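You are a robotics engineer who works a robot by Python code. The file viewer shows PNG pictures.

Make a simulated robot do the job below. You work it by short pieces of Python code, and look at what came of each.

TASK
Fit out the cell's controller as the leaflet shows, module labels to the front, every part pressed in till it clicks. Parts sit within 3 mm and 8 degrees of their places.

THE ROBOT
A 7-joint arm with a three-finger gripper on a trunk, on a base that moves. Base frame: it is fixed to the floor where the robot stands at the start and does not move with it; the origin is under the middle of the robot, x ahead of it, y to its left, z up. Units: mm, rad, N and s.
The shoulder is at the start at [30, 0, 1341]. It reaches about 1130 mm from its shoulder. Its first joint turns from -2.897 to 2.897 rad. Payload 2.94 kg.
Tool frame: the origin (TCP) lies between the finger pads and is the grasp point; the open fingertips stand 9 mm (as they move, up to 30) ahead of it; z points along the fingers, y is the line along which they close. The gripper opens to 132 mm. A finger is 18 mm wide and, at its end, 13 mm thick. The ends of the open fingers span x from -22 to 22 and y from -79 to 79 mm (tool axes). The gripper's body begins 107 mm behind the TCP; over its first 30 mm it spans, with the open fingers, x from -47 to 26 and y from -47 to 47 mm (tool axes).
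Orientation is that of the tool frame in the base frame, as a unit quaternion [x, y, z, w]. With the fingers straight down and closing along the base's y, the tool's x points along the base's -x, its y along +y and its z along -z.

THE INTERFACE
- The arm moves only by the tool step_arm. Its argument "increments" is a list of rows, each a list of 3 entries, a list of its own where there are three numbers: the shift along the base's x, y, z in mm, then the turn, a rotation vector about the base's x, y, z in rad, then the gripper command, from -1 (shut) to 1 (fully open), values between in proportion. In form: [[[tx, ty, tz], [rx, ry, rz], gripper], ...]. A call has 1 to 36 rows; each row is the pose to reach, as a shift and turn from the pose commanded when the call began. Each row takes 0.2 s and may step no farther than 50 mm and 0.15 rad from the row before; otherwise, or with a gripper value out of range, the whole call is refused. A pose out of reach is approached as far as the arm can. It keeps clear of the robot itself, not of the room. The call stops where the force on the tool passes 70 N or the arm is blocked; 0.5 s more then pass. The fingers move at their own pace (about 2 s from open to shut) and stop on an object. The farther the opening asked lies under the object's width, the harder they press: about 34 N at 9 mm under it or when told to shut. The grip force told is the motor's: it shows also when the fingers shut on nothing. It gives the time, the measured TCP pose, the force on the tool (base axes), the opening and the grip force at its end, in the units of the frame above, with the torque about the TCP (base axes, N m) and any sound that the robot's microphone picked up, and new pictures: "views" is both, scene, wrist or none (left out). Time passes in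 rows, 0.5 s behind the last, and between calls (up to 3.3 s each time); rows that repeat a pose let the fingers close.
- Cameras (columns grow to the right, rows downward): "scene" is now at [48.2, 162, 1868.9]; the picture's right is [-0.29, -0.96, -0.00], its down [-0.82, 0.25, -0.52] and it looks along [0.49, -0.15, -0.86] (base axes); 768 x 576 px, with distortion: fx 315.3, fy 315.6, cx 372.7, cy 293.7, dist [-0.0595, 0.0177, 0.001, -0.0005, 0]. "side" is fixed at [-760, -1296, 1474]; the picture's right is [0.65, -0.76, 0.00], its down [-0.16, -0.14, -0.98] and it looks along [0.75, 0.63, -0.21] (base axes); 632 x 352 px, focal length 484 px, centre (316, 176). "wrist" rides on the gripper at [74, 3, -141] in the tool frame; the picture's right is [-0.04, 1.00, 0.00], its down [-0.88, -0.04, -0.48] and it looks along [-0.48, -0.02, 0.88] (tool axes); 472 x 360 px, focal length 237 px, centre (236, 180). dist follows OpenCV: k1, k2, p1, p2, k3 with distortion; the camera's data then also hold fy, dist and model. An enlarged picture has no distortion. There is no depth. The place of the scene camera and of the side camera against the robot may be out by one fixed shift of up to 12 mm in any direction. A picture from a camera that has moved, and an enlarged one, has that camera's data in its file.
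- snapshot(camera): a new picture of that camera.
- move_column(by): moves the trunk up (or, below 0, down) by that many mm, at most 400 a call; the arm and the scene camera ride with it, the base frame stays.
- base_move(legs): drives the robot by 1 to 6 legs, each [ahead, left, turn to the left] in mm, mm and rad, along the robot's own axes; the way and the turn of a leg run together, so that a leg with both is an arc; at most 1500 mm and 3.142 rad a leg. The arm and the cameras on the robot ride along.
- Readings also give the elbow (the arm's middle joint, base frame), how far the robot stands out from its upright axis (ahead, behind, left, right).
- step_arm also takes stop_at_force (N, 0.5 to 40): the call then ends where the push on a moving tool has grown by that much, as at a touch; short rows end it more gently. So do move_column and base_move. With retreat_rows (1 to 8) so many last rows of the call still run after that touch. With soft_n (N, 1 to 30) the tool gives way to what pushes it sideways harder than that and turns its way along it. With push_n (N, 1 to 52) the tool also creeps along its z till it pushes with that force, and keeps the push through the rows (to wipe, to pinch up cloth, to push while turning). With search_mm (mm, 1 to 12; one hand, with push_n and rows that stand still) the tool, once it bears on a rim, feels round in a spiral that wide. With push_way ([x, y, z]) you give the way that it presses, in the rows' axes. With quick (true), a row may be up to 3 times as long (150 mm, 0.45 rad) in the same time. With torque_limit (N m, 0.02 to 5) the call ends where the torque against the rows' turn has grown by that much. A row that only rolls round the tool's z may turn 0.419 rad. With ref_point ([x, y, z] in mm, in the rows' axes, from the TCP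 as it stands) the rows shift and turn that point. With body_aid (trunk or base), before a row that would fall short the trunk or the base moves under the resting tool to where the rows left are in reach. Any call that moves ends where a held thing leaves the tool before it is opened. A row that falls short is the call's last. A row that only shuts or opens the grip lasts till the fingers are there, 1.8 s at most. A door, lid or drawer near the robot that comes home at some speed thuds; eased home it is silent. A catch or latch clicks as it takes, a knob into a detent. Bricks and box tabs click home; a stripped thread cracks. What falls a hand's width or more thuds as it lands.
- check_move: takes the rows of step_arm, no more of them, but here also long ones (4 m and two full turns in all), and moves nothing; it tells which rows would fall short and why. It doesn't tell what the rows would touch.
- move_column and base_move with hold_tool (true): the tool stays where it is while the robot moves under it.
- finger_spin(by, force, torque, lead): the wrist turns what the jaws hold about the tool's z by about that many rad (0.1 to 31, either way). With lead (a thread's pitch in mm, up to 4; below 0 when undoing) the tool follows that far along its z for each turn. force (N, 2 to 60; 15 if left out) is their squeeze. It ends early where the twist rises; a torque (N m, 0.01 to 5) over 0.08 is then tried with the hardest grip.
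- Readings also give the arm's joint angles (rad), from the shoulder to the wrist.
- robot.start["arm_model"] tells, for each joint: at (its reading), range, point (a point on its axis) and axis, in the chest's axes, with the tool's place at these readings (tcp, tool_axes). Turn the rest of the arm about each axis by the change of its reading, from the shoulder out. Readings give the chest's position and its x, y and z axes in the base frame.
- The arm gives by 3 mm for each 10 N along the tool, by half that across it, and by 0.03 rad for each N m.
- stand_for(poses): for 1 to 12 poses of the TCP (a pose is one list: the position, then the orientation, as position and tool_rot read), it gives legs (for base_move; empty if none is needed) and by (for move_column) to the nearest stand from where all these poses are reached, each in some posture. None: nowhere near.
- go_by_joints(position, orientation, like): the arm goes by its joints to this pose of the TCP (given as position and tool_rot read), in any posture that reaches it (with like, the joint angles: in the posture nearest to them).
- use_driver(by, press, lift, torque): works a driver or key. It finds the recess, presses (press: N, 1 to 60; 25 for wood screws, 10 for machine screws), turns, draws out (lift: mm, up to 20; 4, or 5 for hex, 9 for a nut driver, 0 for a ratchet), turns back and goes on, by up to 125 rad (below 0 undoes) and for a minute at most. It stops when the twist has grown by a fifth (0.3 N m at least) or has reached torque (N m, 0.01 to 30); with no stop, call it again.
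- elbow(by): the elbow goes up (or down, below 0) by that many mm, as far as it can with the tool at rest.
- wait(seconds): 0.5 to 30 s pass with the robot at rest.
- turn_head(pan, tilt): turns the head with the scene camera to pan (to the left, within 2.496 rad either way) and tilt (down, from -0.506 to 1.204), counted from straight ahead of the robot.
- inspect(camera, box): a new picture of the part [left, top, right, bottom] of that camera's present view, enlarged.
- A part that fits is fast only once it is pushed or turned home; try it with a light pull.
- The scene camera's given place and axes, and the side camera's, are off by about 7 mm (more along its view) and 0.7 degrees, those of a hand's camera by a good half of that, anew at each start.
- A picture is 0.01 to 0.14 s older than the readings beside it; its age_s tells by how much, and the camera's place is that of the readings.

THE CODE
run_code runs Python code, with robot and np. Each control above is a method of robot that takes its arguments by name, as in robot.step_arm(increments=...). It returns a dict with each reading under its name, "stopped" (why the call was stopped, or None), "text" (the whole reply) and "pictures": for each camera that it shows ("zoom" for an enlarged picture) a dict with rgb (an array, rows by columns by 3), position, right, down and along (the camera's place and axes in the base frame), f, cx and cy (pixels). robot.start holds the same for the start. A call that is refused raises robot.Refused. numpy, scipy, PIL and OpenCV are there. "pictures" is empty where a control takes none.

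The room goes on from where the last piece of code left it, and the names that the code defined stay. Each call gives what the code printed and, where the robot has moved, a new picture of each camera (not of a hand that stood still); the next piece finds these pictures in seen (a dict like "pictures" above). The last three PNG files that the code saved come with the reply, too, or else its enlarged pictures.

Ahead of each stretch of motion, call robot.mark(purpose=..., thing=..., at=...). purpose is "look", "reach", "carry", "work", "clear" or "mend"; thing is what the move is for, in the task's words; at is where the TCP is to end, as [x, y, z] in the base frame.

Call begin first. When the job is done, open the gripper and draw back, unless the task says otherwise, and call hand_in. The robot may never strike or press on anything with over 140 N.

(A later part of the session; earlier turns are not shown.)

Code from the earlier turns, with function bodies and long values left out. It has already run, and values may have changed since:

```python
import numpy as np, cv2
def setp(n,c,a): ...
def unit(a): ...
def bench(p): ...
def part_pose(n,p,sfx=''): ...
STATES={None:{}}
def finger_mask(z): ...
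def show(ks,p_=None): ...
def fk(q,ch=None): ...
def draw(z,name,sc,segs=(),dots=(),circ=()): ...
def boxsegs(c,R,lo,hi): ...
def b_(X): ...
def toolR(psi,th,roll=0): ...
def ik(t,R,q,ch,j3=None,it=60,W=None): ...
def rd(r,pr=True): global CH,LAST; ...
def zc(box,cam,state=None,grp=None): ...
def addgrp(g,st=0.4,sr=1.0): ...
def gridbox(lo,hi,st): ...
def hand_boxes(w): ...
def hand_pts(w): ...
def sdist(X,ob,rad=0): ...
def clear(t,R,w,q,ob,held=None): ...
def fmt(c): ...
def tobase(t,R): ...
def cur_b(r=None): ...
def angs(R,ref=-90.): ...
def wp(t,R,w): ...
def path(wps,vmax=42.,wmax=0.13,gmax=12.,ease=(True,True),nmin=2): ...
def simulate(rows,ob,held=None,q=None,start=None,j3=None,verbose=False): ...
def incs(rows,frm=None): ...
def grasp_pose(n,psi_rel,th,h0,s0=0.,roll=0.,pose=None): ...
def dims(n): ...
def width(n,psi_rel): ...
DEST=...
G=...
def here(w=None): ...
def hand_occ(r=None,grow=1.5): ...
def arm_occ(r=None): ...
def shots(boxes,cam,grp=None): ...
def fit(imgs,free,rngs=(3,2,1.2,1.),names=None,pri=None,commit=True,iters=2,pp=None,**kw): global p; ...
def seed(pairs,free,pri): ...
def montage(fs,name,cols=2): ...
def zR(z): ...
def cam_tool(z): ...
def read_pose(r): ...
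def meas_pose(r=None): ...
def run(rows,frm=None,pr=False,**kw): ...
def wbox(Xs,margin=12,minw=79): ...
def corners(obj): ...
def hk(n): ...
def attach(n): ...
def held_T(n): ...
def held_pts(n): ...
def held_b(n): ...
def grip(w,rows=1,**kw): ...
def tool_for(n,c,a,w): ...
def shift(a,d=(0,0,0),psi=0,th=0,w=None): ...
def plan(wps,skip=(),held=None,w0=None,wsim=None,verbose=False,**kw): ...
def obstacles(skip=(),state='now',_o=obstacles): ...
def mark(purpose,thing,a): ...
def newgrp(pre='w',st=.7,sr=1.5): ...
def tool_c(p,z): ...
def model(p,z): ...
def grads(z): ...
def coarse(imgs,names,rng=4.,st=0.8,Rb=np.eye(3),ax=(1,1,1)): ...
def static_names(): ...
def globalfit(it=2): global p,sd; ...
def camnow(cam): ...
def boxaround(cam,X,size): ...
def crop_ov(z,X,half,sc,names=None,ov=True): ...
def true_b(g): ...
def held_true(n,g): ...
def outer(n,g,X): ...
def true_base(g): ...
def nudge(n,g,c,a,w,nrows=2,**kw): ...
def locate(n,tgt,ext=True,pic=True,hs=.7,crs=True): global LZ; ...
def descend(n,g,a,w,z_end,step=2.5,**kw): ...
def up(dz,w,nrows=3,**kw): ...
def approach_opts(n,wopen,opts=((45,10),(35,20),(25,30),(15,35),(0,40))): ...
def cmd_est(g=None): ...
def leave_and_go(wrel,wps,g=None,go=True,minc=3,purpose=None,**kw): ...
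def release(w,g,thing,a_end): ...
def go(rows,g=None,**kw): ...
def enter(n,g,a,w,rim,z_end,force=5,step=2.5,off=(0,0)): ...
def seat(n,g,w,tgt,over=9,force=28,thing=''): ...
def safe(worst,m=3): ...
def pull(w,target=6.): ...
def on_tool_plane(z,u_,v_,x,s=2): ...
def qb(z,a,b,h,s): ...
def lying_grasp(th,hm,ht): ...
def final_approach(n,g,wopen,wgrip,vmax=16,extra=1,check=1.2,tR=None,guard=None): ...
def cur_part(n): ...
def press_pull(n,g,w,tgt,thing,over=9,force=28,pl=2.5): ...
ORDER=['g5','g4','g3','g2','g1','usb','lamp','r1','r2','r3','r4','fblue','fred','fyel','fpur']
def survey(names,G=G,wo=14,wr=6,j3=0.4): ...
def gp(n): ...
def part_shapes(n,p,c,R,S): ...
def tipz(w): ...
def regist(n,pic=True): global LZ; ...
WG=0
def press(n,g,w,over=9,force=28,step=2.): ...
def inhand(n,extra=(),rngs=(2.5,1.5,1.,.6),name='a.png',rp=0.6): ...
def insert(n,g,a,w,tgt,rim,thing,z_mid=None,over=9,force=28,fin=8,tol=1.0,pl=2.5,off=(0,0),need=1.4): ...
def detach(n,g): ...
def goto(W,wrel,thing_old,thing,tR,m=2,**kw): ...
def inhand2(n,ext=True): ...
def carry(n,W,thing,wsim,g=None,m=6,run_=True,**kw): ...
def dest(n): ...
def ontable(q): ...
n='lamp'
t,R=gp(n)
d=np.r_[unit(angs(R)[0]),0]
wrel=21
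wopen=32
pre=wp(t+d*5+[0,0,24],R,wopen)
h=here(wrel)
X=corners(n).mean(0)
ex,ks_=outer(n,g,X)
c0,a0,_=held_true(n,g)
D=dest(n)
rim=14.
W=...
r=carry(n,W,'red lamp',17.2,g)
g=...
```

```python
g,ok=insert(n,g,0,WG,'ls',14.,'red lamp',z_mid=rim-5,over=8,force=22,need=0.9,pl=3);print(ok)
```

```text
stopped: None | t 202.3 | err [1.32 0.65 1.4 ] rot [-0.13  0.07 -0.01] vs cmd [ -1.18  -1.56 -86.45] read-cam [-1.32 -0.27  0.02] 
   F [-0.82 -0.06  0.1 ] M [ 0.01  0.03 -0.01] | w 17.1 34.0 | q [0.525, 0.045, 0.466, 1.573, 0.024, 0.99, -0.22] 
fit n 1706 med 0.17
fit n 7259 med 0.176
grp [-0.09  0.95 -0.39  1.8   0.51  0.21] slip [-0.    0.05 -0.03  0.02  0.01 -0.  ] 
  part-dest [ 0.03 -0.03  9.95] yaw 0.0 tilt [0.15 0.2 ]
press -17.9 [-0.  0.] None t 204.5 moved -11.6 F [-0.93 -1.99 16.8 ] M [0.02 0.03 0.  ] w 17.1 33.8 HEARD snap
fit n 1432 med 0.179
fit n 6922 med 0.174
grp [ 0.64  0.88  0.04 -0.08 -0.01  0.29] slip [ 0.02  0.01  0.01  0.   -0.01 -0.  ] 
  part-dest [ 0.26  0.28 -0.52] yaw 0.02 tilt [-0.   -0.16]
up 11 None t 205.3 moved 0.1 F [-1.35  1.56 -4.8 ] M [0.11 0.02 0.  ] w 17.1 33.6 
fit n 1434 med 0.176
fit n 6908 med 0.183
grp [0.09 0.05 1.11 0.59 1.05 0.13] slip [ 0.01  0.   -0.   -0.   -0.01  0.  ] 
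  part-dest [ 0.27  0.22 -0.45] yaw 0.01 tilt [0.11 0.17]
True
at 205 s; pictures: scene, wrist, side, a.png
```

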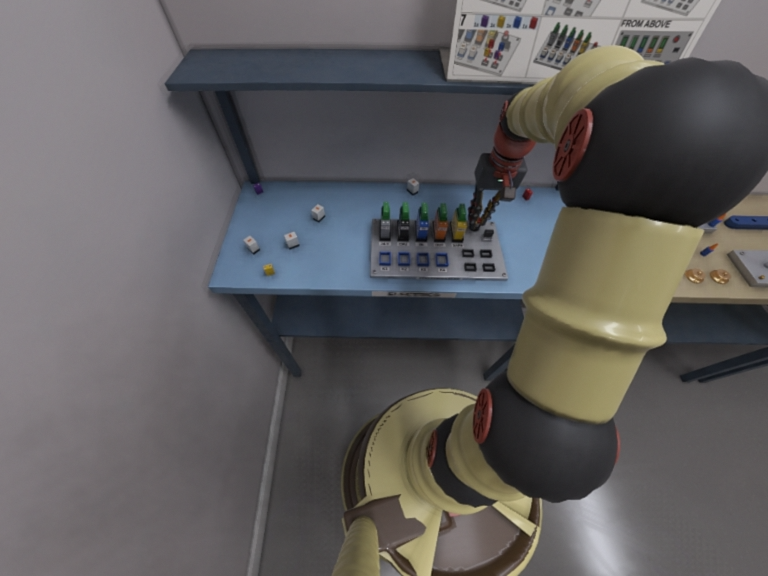

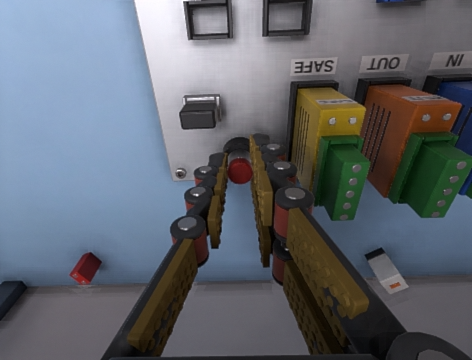

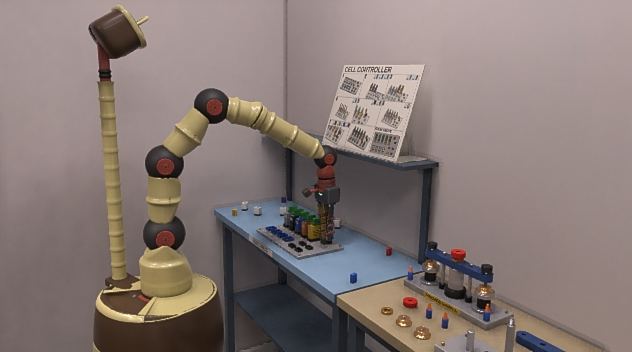

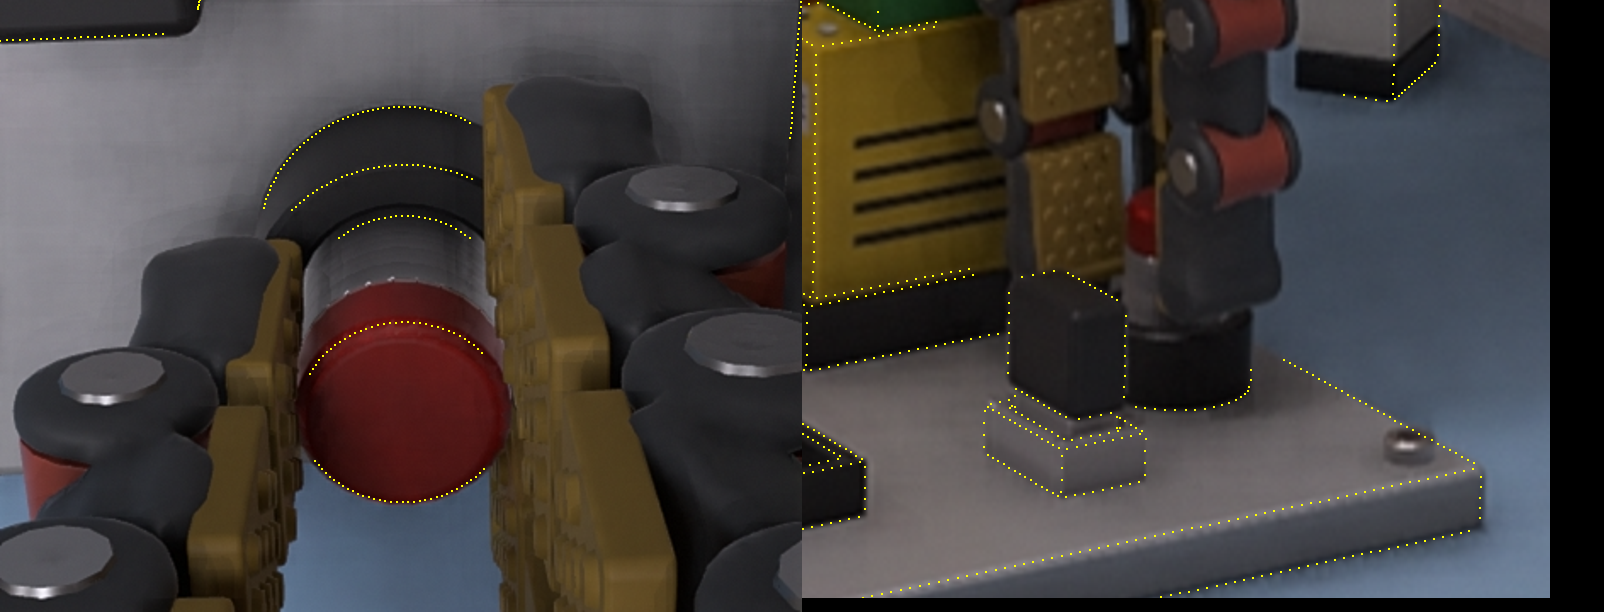

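```python
detach(n,g)
print(ORDER,{k:DEST[k] for k in ORDER if STATES['now'].get(k)!='F'})
survey(['r1','r2','r3','r4'])
print()
survey(['fred','fblue','fyel','fpur'])
for k in ['r1','r2','r3','r4','fred','fblue','fyel','fpur']: print(k,cur_part(k))
```

```text
['g5', 'g4', 'g3', 'g2', 'g1', 'usb', 'lamp', 'r1', 'r2', 'r3', 'r4', 'fblue', 'fred', 'fyel', 'fpur'] {'r1': 'k1', 'r2': 'k2', 'r3': 'k3', 'r4': 'k4', 'fblue': 'f2', 'fred': 'f1', 'fyel': 'f3', 'fpur': 'f4'}
r1 (0, 0, 16, 0, -90) pick -43 [-0.45  0.36  0.4   1.24  0.    1.14 -0.05]  tip 15.6 tip:16(table) fing:38(table) body:54(lwall)
r1 (0, 0, 16, 0, -90) put  -90 [ 0.04 -0.08  0.4   1.86  0.    0.96  0.27]  tip 6.1 tip:6(k1) fing:28(k1)
r2 (-90, 0, 16, 0, 90) pick -62 [-0.32  0.25  0.4   1.42  0.    1.07  0.14]  tip 16.0 tip:16(table) fing:38(table) wrist:59(shelf)
r2 (-90, 0, 16, 0, 90) put  0 [ 0.14 -0.1   0.4   1.89  0.    0.96 -1.4 ]  tip 6.1 tip:6(k2) fing:13(r1)
r3 (0, 14, 18, -2, -90) pick -123 [-0.26  0.3   0.4   1.36 -0.27  1.    1.3 ]  tip 12.3 tip:12(table) fing:33(table) wrist:25(shelf) arm:50(shelf)
r3 (0, 14, 18, -2, -90) put  -90 [ 0.23 -0.26  0.4   2.08 -0.03  0.67  0.11]  tip 3.3 tip:3(k3) fing:6(r2)
r4 (0, 32, 22, -5, -90) pick -53 [ 0.4   0.22  0.4   1.57  0.66  0.62 -1.21]  tip 10.0 tip:10(table) fing:17(wall) body:47(wall) cam:12(g5) wrist:13(shelf) arm:15(shelf)
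r4 (0, 32, 22, -5, -90) put  -90 [ 0.37 -0.4   0.4   2.32  0.11  0.27 -0.15]  tip 0.4 tip:0(k4) fing:6(r3)

fblue (0, 0, 13, 0, 0) pick -77 [ 1.05  0.25  0.4   1.43  0.    1.06 -0.96]  tip 12.1 tip:12(table) fing:34(table)
fblue (0, 0, 13, 0, 0) put  0 [ 0.59 -0.03  0.4   1.8   0.    0.96 -1.84]  tip 3.1 tip:3(f2) fing:20(usb)
fred (0, 26, 18, -2, 0) pick -68 [ 0.85  0.38  0.4   1.28  0.49  0.86 -1.2 ]  tip 7.6 tip:8(table) fing:27(table) body:58(wall) wrist:7(shelf) arm:18(shelf)
fred (0, 26, 18, -2, 0) put  0 [ 0.75  0.06  0.4   1.75  0.45  1.17 -2.23]  tip 1.0 tip:1(f1) fing:6(fblue)
fyel (180, 0, 13, 0, 0) pick -159 [-0.47  0.17  0.4   1.56  0.    1.01  1.99]  tip 12.1 tip:12(table) fing:34(table) cam:60(lwall)
fyel (180, 0, 13, 0, 0) put  -180 [ 0.51 -0.14  0.4   1.94  0.    0.94  1.37]  tip 3.1 tip:3(f3) fing:13(fred)
fpur (-90, 29, 16, -3, 0) pick -52 [-0.3   0.48  0.4   1.12  0.04  0.63 -0.06]  tip 5.0 tip:5(table) fing:24(table) body:52(postL) wrist:12(shelf) arm:18(shelf)
fpur (-90, 29, 16, -3, 0) put  -90 [ 0.75 -0.36  0.4   2.28  0.54  0.41 -0.88]  tip -0.2 tip:-0(f4) fing:10(fyel)
r1 (array([-463.32,  -11.33,    0.  ]), np.float64(-43.02486187708942))
r2 (array([-364.37,    4.95,    0.  ]), np.float64(28.26611863724759))
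r3 (array([-308.24,  100.21,    0.  ]), np.float64(-123.44138514439967))
r4 (array([-50.19, 211.91,   0.  ]), np.float64(-52.905793383915594))
fred (array([279.99, 199.55,   0.  ]), np.float64(-67.84433885500668))
fblue (array([398.03, -33.13,   0.  ]), np.float64(-76.90711612678406))
fyel (array([-406.22,  -83.2 ,    0.  ]), np.float64(21.26058072717475))
fpur (array([-493.64,  199.03,    0.  ]), np.float64(37.53844291271996))
at 205 s; pictures: none, as the robot has not moved
```

```python
n='r1'
t,R=gp(n);d=np.r_[unit(angs(R)[0]),0];wrel=25;wopen=35
pre=wp(t+d*3+[0,0,28],R,wopen)
h=here(wrel);print(h,pre)
W=[shift(h,[2,-4,28]),np.array([108,25,98,-90,3,0,26]),np.array([70,-28,104,-88,2,0,28]),np.array([-100,-40,108,-75,1,0,32]),np.array([-390,-25,104,-50,0,0,wopen]),pre]
r=goto(W,wrel,'red lamp','relay for K1',(t,R))
g=regist(n)
```

```text
[106.17  64.95  57.82 -90.12   3.94  -0.35  25.  ] [-461.12  -13.38   74.72  -43.02   -0.      0.     35.  ]
19 rows tip:2(lamp@0) fing:8(lamp@0) body:56(lwall@18) wrist:17(shelf@0) arm:48(shelf@0) | q end [-0.45  0.35  0.36  1.24  0.    1.19 -0.05] max dq 0.09 minJ6 0.99
mid tip:6(yellow@1) fing:12(g5@1)
grip None 206.5 w 24.6 0.1 F [-0.42 -0.98  0.7 ] M [-0.    0.01  0.  ] 
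stopped: None | t 211.4 | err [-1.4   0.95  3.32] rot [-0.15  0.08 -0.2 ] vs cmd [  -1.9    -1.59 -104.69] read-cam [-0.66 -0.97 -1.03] 
   F [ 0.73  0.03 -0.5 ] M [0.02 0.01 0.  ] | w 35.0 0.1 | q [-0.456, 0.346, 0.351, 1.246, 0.003, 1.194, -0.047] 
fit n 144 med 0.036
fit n 995 med 0.1
grp [-0.26  1.23  0.35 -0.21  0.24 -0.06] part moved [0.   0.11 0.07]
at 211 s; pictures: scene, wrist, side, a.png
```

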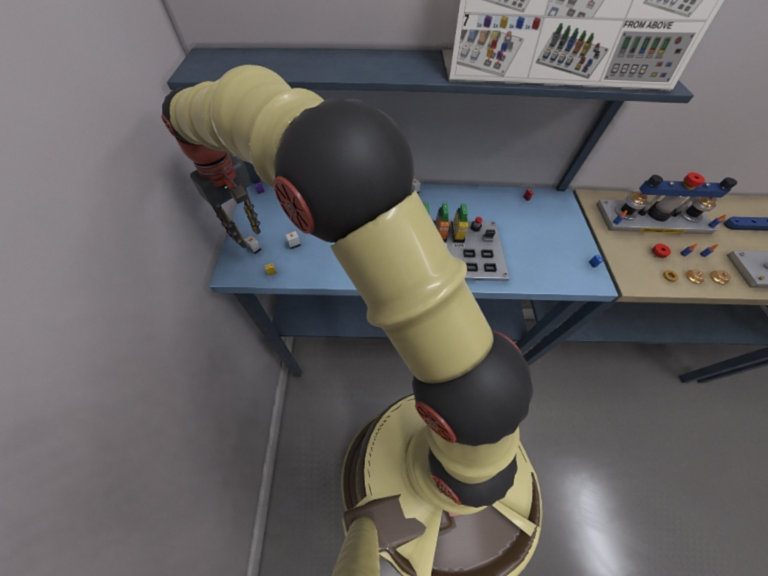

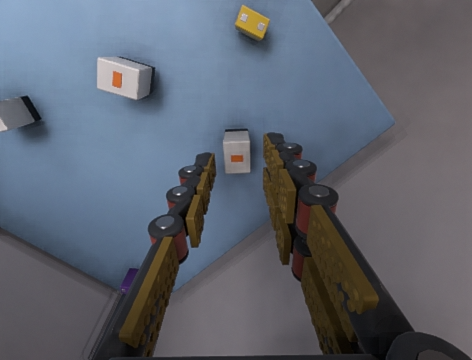

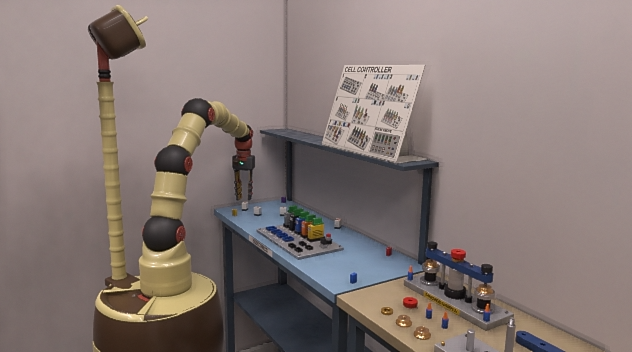

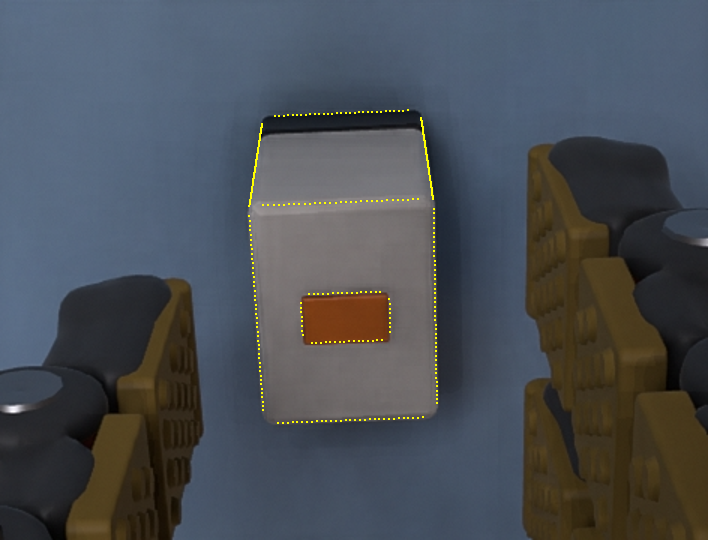

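```python
final_approach(n,g,wopen,WG,vmax=12)
g=inhand2(n);print(held_true(n,g), angs(true_b(g)[1]))
```

```text
final 5 tip:6(r1@1) fing:7(r1@4) body:54(lwall@0)
stopped: None | t 213.8 | err [ 0.01  0.4  -0.21] rot [ 0.17 -0.18  0.24] vs cmd [  -2.93   -1.84 -104.57] read-cam [ 0.82 -0.87  0.41] 
   F [-0.35 -0.22  0.4 ] M [-0.01 -0.    0.04] | w 20.7 34.1 | q [-0.457, 0.358, 0.38, 1.267, -0.005, 1.129, -0.051] {'mean force': [-0.06, 0.11, 0.14]}
fit n 85 med 0.038
in hand [ 0.42  0.   44.66  0.03  0.07 -0.08] change [-0.22  0.21  0.55  0.03  0.07 -0.08] sd [0.42 0.22 0.93 0.38 0.43 0.52] 
   bench (array([-462.85,  -10.98,    1.85]), np.float64(-42.87681785922839), array([-0.07,  0.03]))
fit n 445 med 0.147
fit n 793 med 0.123
grp [-0.79  0.51 -0.62  0.07 -0.4  -0.19] in hand [-0.2  -0.   45.91] was [ 0.42  0.   44.66] moved on bench [-0.25 -0.16  0.63]
(array([-463.56,  -11.39,   -0.  ]), np.float64(-42.32781845960494), array([ 0., -0.])) (np.float64(-42.72863495410664), np.float64(0.0057566082565054435), np.float64(0.25648169285170674))
at 214 s; pictures: scene, wrist, side, a.png
```

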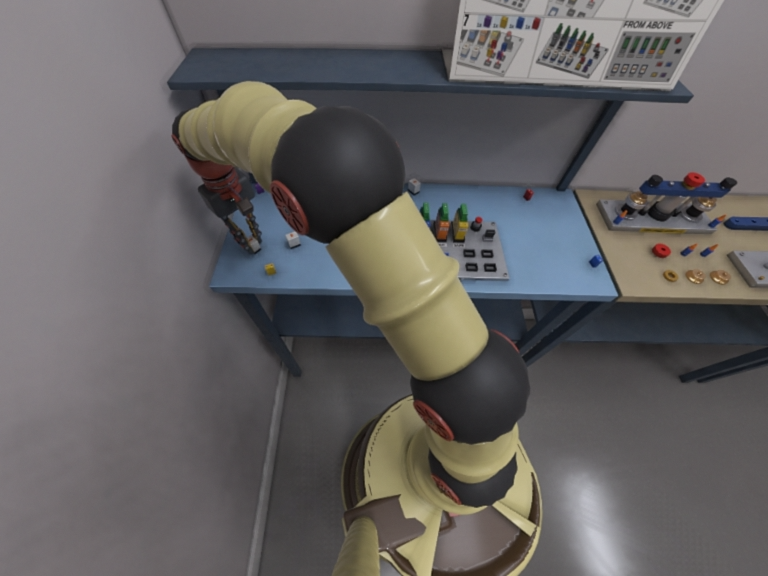

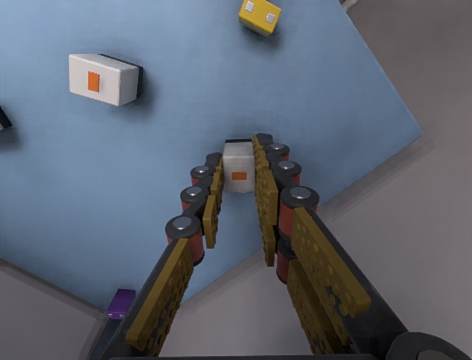

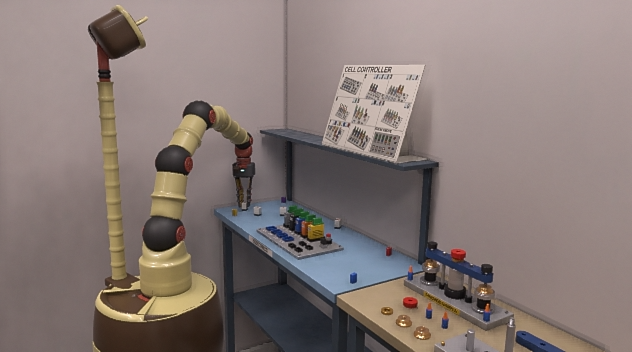

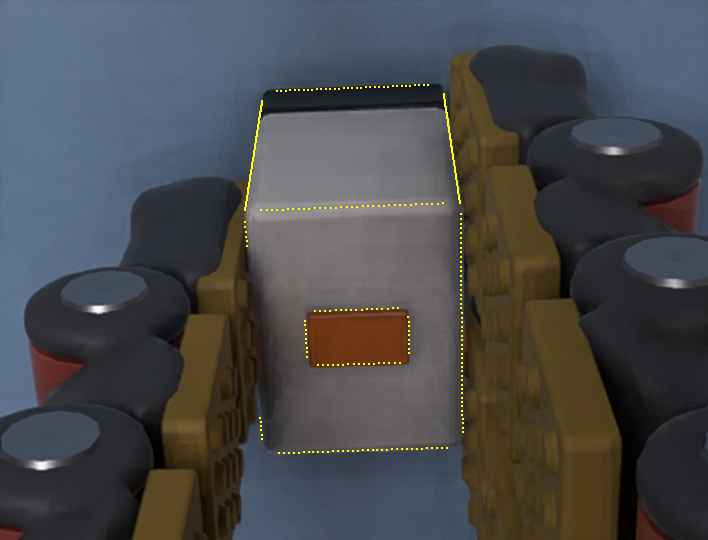

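```python
c0,a0,_=held_true(n,g);D=dest(n);rim=9.8
W=[tool_for(n,c0+[4,-2,26],a0,WG),tool_for(n,[-400,-28,52],-52,WG),tool_for(n,[-200,-45,54],-85,WG),tool_for(n,D+[-4,0,rim+19],-90,WG),tool_for(n,D+[0,0,rim+5.5],-90,WG)]
r=carry(n,W,'relay for K1',20.8,g)
if not r['stopped']: g=locate(n,'k1',hs=.4)
```

```text
12 rows tip:20(table@0) fing:39(grey@11) body:53(lwall@0) held:5(table@0) | q end [ 0.05 -0.15  0.49  1.79  0.    1.01  0.28] max dq 0.08 minJ6 1.01
mid tip:32(r2@1) fing:47(grey@7) held:19(r2@2)
stopped: None | t 216.6 | err [ 2.3   1.63 -0.05] rot [-0.06  0.01  0.06] vs cmd [  -0.88   -1.06 -105.21] read-cam [-0.87 -2.49  0.85] 
   F [-0.1  -0.03 -0.6 ] M [0.01 0.04 0.04] | w 20.7 34.1 | q [0.038, -0.152, 0.49, 1.787, -0.003, 1.016, 0.286] 
fit n 1086 med 0.14
fit n 6571 med 0.169
grp [-0.4   0.93  0.26  0.15  1.33 -0.34] slip [ 0.12  0.09 -0.15 -0.13  0.19  0.01] 
  part-dest [ 1.52  0.54 15.56] yaw -89.97 tilt [0.12 0.32]
at 217 s; pictures: scene, wrist, side, a.png
```

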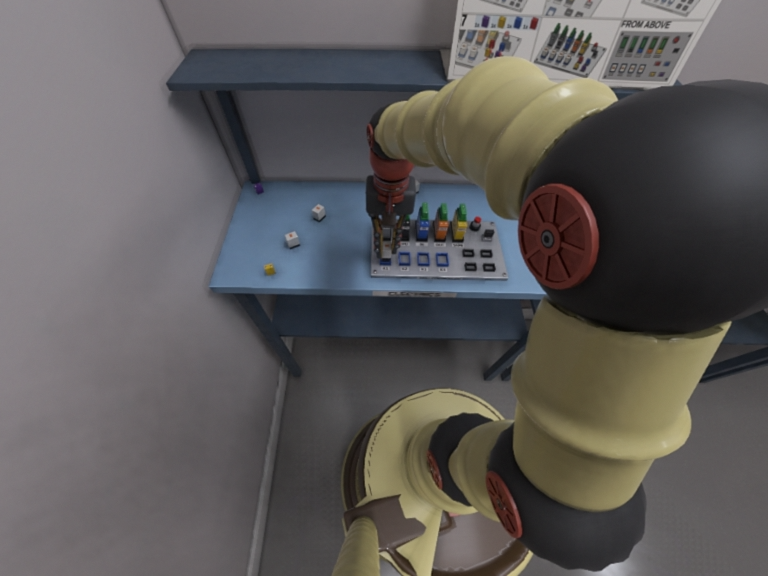

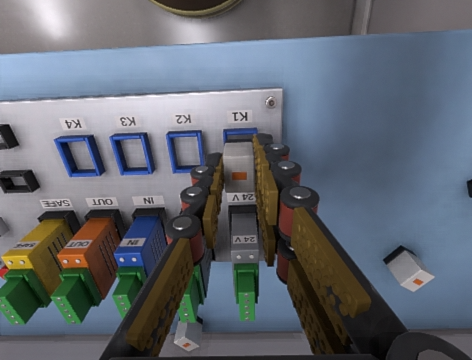

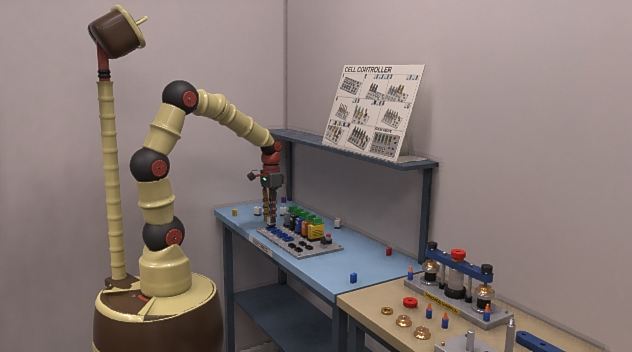

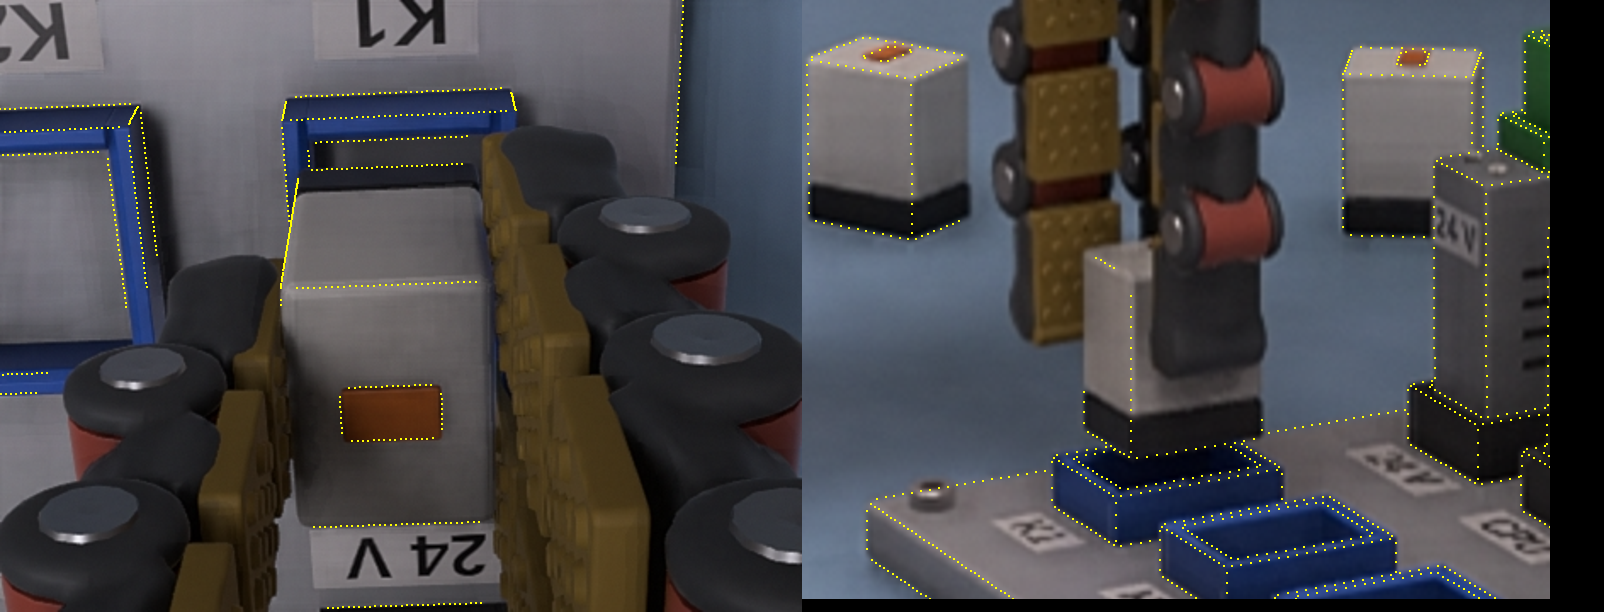

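```python
g,ok=insert(n,g,-90,WG,'k1',rim,'relay for K1',z_mid=rim-4.5,over=8,force=24,need=0.9,pl=3);print(ok)
```

```text
stopped: None | t 217.9 | err [ 0.05 -0.18  2.13] rot [0.25 0.16 0.08] vs cmd [  -1.52   -2.09 -102.92] read-cam [ 0.61  1.08 -1.18] 
   F [ 0.37 -1.46  3.9 ] M [-0.   -0.03 -0.01] | w 20.7 33.8 | q [0.031, -0.154, 0.503, 1.798, -0.007, 0.986, 0.293] 
fit n 948 med 0.155
fit n 6231 med 0.181
grp [-0.03  0.1  -0.73 -0.65 -0.15  0.4 ] slip [ 0.04 -0.13  0.03  0.13 -0.01 -0.08] 
  part-dest [ 0.04 -0.01  6.69] yaw -89.82 tilt [-0.   -0.27]
press -13.0 [-0.  0.] None t 219.5 moved -6.3 F [ 1.22 -3.39 15.4 ] M [-0.2  -0.03  0.02] w 20.7 33.6 HEARD snap
fit n 858 med 0.126
fit n 6090 med 0.171
grp [-1.42 -0.25  0.09  0.67 -0.16  0.11] slip [ 0.01 -0.05 -0.01  0.1   0.02 -0.06] 
  part-dest [ 0.09  0.01 -0.01] yaw -89.76 tilt [-0.1  -0.23]
up 11 None t 220.5 moved 0.1 F [ 0.    0.63 -9.1 ] M [-0.02  0.02 -0.02] w 20.7 34.4 
fit n 854 med 0.135
fit n 6036 med 0.181
grp [ 0.08 -0.09 -0.11 -0.38 -0.41  1.54] slip [ 0.02 -0.01  0.    0.08  0.02 -0.02] 
  part-dest [ 0.11 -0.05  0.17] yaw -89.74 tilt [-0.12 -0.12]
True
at 221 s; pictures: scene, wrist, side, a.png
```

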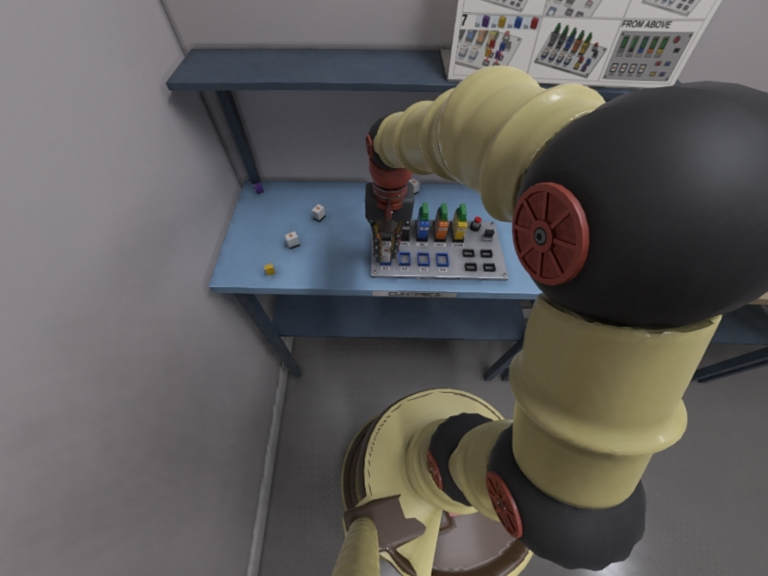

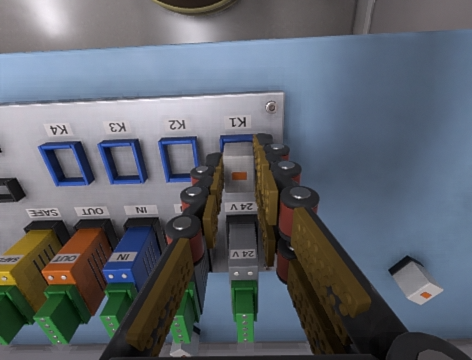

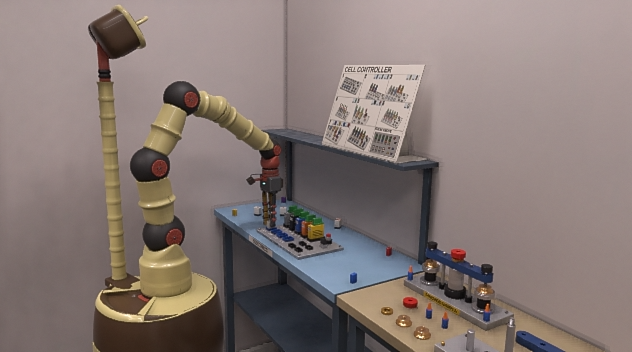

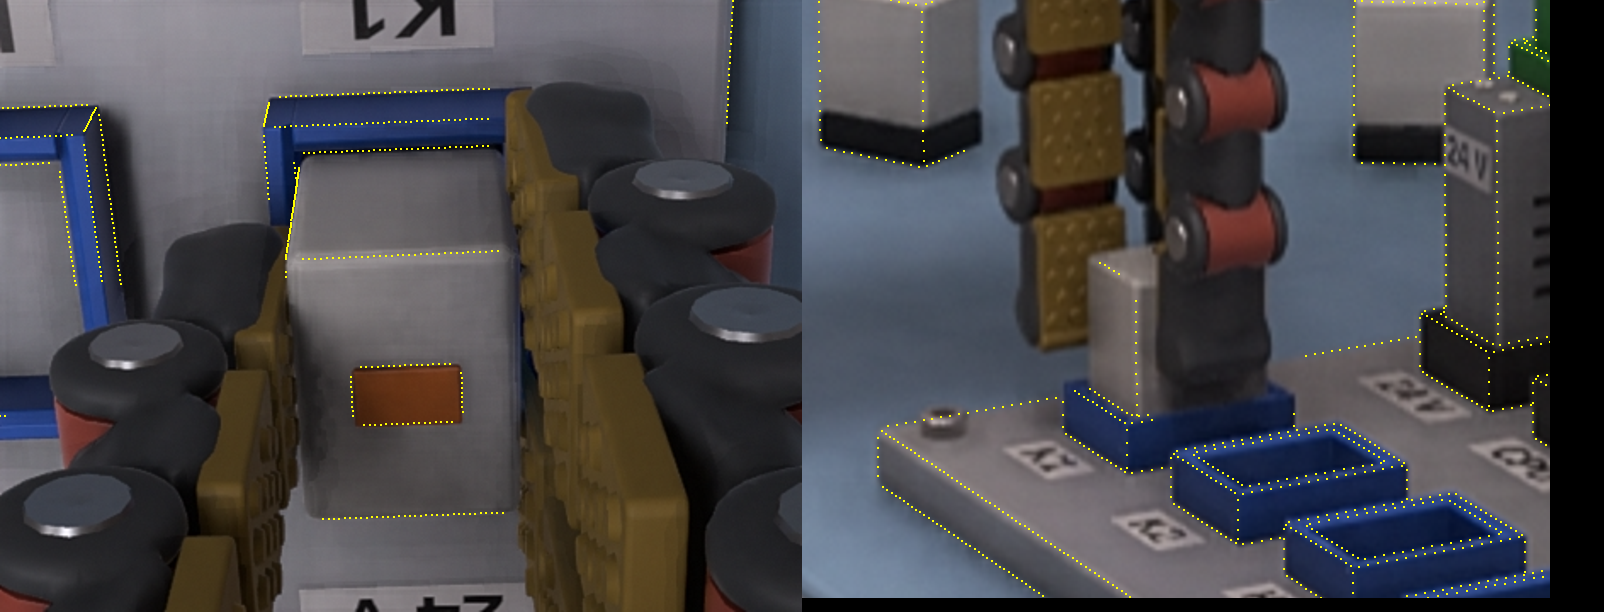

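```python
detach(n,g);n='r2'
t,R=gp(n);d=np.r_[unit(angs(R)[0]),0];wrel=30;wopen=42
pre=wp(t+d*3+[0,0,28],R,wopen)
h=here(wrel);print(h,pre)
W=[shift(h,[0,0,30]),np.array([-185,-38,100,-84,0,0,34]),np.array([-325,-8,98,-66,0,0,wopen]),pre]
r=goto(W,wrel,'relay in K1','relay for K2',(t,R))
g=regist(n)
```

```text
[-130.02  -45.55   58.02  -90.39    0.31    0.18   30.  ] [-362.95    2.31   75.    -61.73   -0.      0.     42.  ]
10 rows tip:4(r1@1) fing:7(r1@0) | q end [-0.32  0.21  0.4   1.4   0.    1.12  0.14] max dq 0.07 minJ6 0.99
mid tip:13(r2@6) fing:35(r2@6)
grip None 222.4 w 29.9 0.0 F [1.17 0.28 0.4 ] M [-0.03 -0.02  0.  ] 
stopped: None | t 225.2 | err [-0.64 -1.08  1.29] rot [-0.16 -0.24  0.04] vs cmd [  -2.27   -3.05 -119.45] read-cam [0.18 0.47 0.32] 
   F [0.73 0.34 0.3 ] M [ 0.02  0.01 -0.01] | w 41.6 0.0 | q [-0.323, 0.206, 0.4, 1.403, 0.0, 1.133, 0.147] 
fit n 149 med 0.038
fit n 926 med 0.097
grp [-0.29  0.61  0.49 -0.14  0.89 -0.99] part moved [-0.05 -0.12  0.1 ]
at 225 s; pictures: scene, wrist, side, a.png
```

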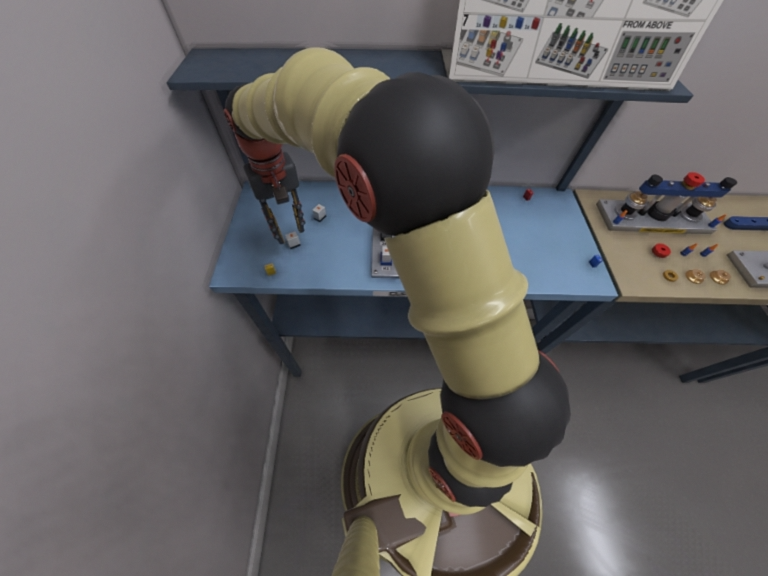

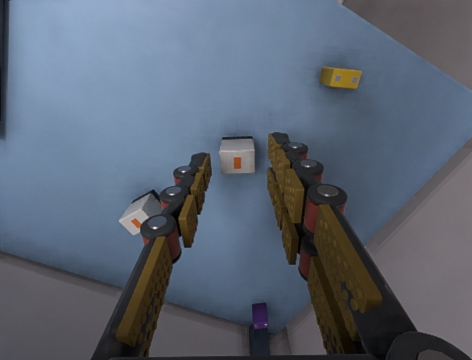

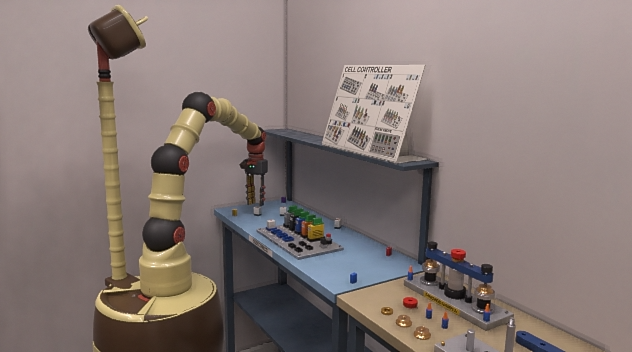

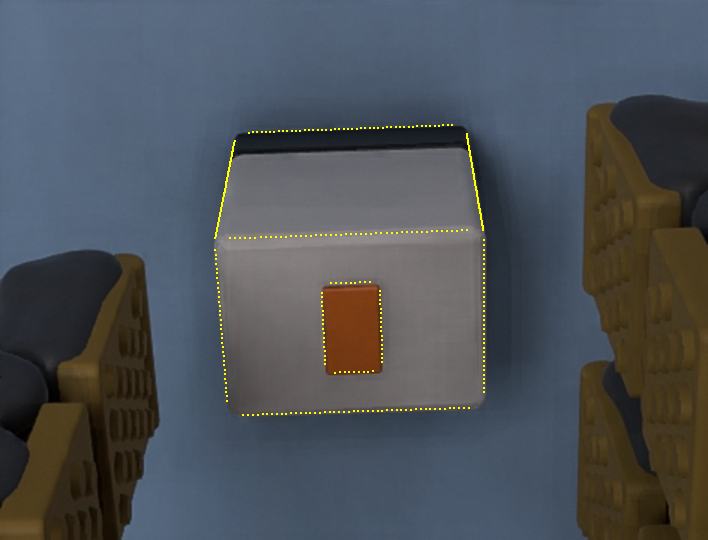

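```python
final_approach(n,g,wopen,WG,vmax=12)
g=inhand2(n);print(held_true(n,g), angs(true_b(g)[1]))
```

```text
final 5 tip:6(r2@1) fing:8(r2@4) wrist:59(shelf@3)
stopped: None | t 227.8 | err [0.33 1.52 0.28] rot [ 0.11  0.09 -0.26] vs cmd [  -2.31   -2.07 -118.74] read-cam [1.05 0.62 0.42] 
   F [ 1.8  -0.67 -0.7 ] M [-0.04  0.02 -0.01] | w 27.7 34.0 | q [-0.319, 0.223, 0.428, 1.415, 0.0, 1.068, 0.141] {'mean force': [-0.34, 0.36, -0.15]}
fit n 109 med 0.067
in hand [ 0.47 -0.13 48.02 -0.01 -0.08 -0.11] change [-0.18 -0.19 -0.07 -0.01 -0.08 -0.11] sd [0.33 0.16 0.81 0.32 0.42 0.49] 
   bench (array([-363.83,    6.09,   -0.73]), np.float64(28.47111819771631), array([ 0.04, -0.07]))
fit n 346 med 0.135
fit n 734 med 0.124
grp [-0.54  0.76 -0.13 -0.48  0.35  1.52] in hand [ 0.78 -0.07 47.12] was [ 0.47 -0.13 48.02] moved on bench [0.13 0.12 0.34]
(array([-364.28,    4.95,   -0.  ]), np.float64(28.701355043309523), array([0., 0.])) (np.float64(-61.815567916530085), np.float64(0.11297430971428828), np.float64(0.0006303297724578284))
at 228 s; pictures: scene, wrist, side, a.png
```

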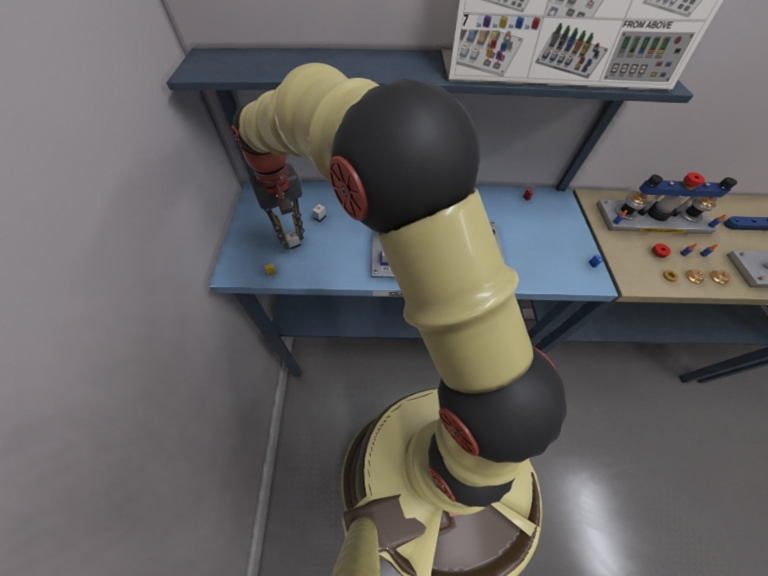

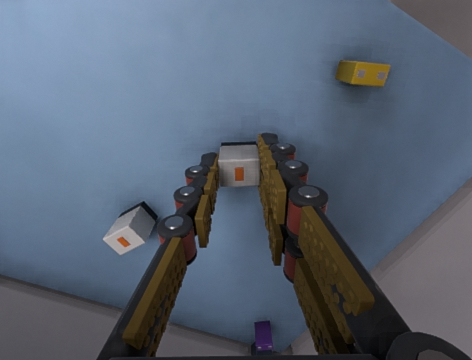

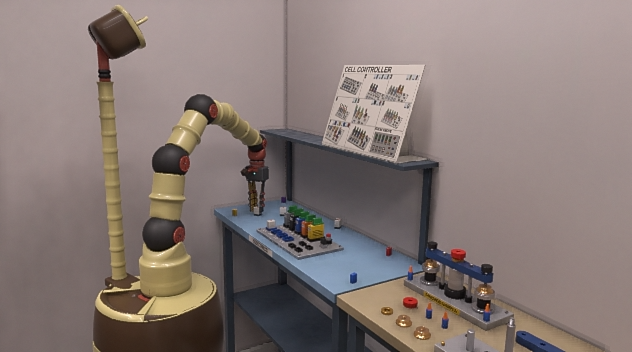

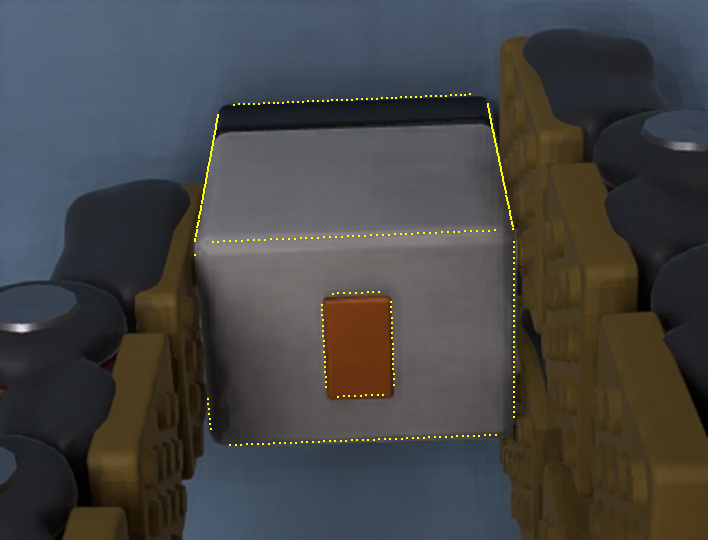

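```python
c0,a0,_=held_true(n,g);D=dest(n);rim=9.8
W=[tool_for(n,c0+[5,-2,26],a0+1,WG),tool_for(n,[-290,-22,58],48,WG),tool_for(n,[-160,-46,68],80,WG),tool_for(n,[-98,-46,66],89,WG),tool_for(n,D+[0,0,rim+27],90,WG),tool_for(n,D+[0,0,rim+5.5],90,WG)]
r=carry(n,W,'relay for K2',27.8,g)
if not r['stopped']: g=locate(n,'k2',hs=.4)
```

```text
13 rows tip:13(r1@12) fing:21(r1@12) wrist:58(shelf@0) held:5(table@0) | q end [ 0.15 -0.17  0.5   1.81  0.01  1.01 -1.4 ] max dq 0.19 minJ6 1.01
mid tip:28(r1@8) fing:40(black@8) held:16(r1@8)
stopped: None | t 230.8 | err [ 1.51  0.38 -0.52] rot [0.04 0.27 0.13] vs cmd [  -1.37   -2.52 -119.42] read-cam [-0.44 -0.45  0.11] 
   F [ 0.66 -0.41 -0.1 ] M [-0.03  0.    0.  ] | w 27.7 33.8 | q [0.141, -0.18, 0.492, 1.815, 0.009, 1.009, -1.395] 
fit n 2218 med 0.156
fit n 7735 med 0.171
grp [-0.8   1.56  0.42 -1.13  0.88  0.04] slip [-0.08 -0.   -0.09 -0.05  0.26  0.12] 
  part-dest [ 0.24 -0.92 15.19] yaw 90.02 tilt [-0.07  0.05]
at 231 s; pictures: scene, wrist, side, a.png
```

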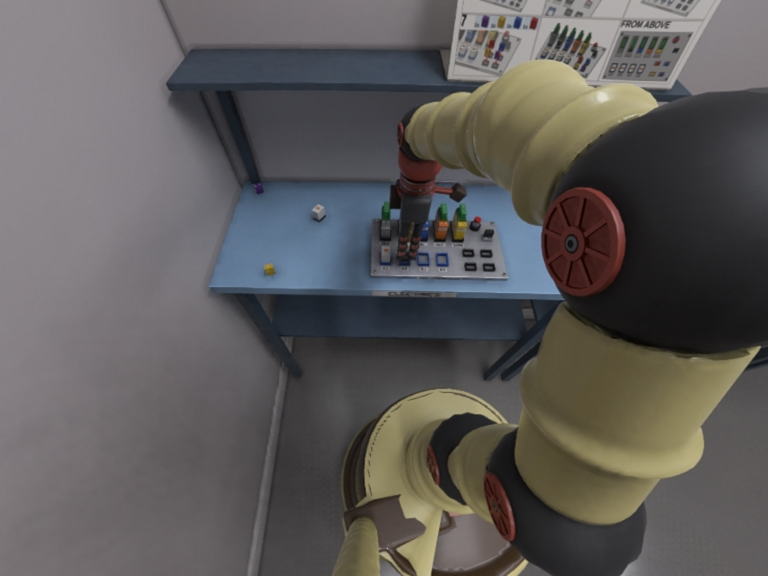

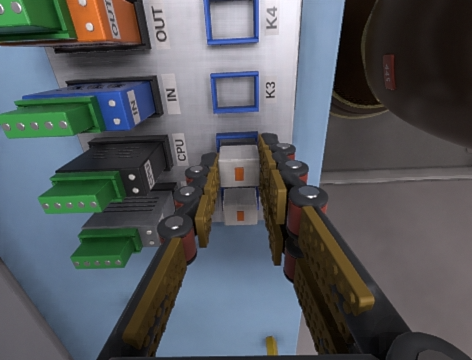

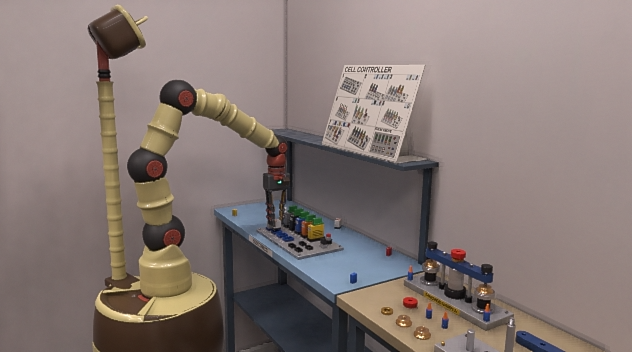

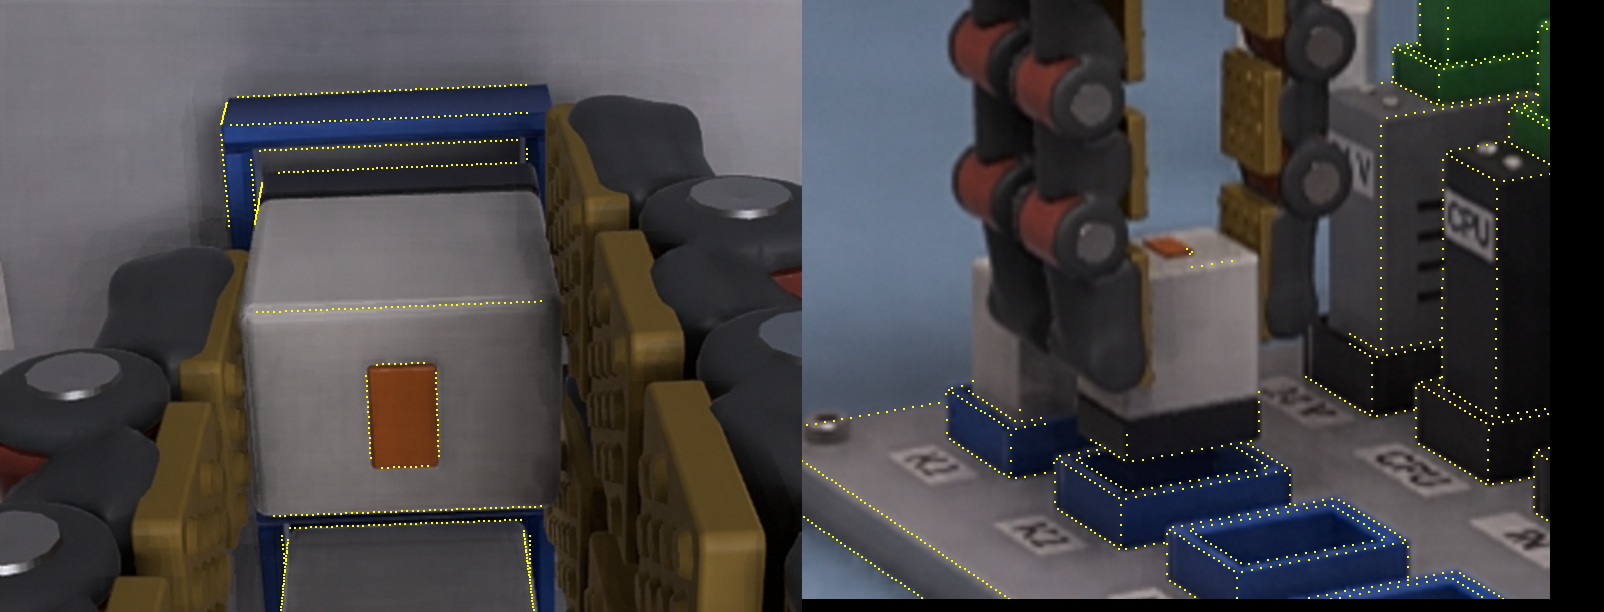

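```python
g,ok=insert(n,g,90,WG,'k2',rim,'relay for K2',z_mid=rim-4.5,over=8,force=24,need=0.9,pl=2);print(ok)
```

```text
stopped: None | t 232.1 | err [0.4  1.91 1.49] rot [-0.16  0.11 -0.  ] vs cmd [  -2.02   -1.93 -117.62] read-cam [ 1.28 -0.79  0.39] 
   F [-0.45 -2.15  3.7 ] M [-0.11  0.02  0.01] | w 27.7 33.6 | q [0.143, -0.169, 0.501, 1.815, 0.01, 0.993, -1.396] 
fit n 2060 med 0.136
fit n 7340 med 0.167
grp [-1.5   1.05 -0.11 -1.12  0.57 -0.87] slip [-0.   -0.01 -0.06  0.01  0.02  0.06] 
  part-dest [0.02 0.06 6.65] yaw 89.88 tilt [0.02 0.16]
press -13.0 [-0. -0.] None t 233.7 moved -6.9 F [-0.28 -5.88 14.9 ] M [-0.15 -0.03  0.  ] w 27.7 34.2 HEARD snap
fit n 1962 med 0.149
fit n 7043 med 0.165
grp [-0.68  1.12 -0.24 -0.63  0.72  0.34] slip [ 0.03 -0.   -0.05  0.04 -0.03  0.03] 
  part-dest [-0.01  0.07  0.06] yaw 89.83 tilt [-0.04  0.17]
up 10 None t 234.5 moved 0.0 F [-1.69 -2.24 -4.2 ] M [-0.06  0.01  0.01] w 27.7 33.7 
fit n 1998 med 0.146
fit n 7030 med 0.163
grp [-0.65  1.61  0.87 -0.36 -0.47 -0.55] slip [ 0.02 -0.02 -0.05  0.03 -0.01  0.03] 
  part-dest [0.02 0.07 0.13] yaw 89.82 tilt [-0.09  0.32]
True
at 235 s; pictures: scene, wrist, side, a.png
```

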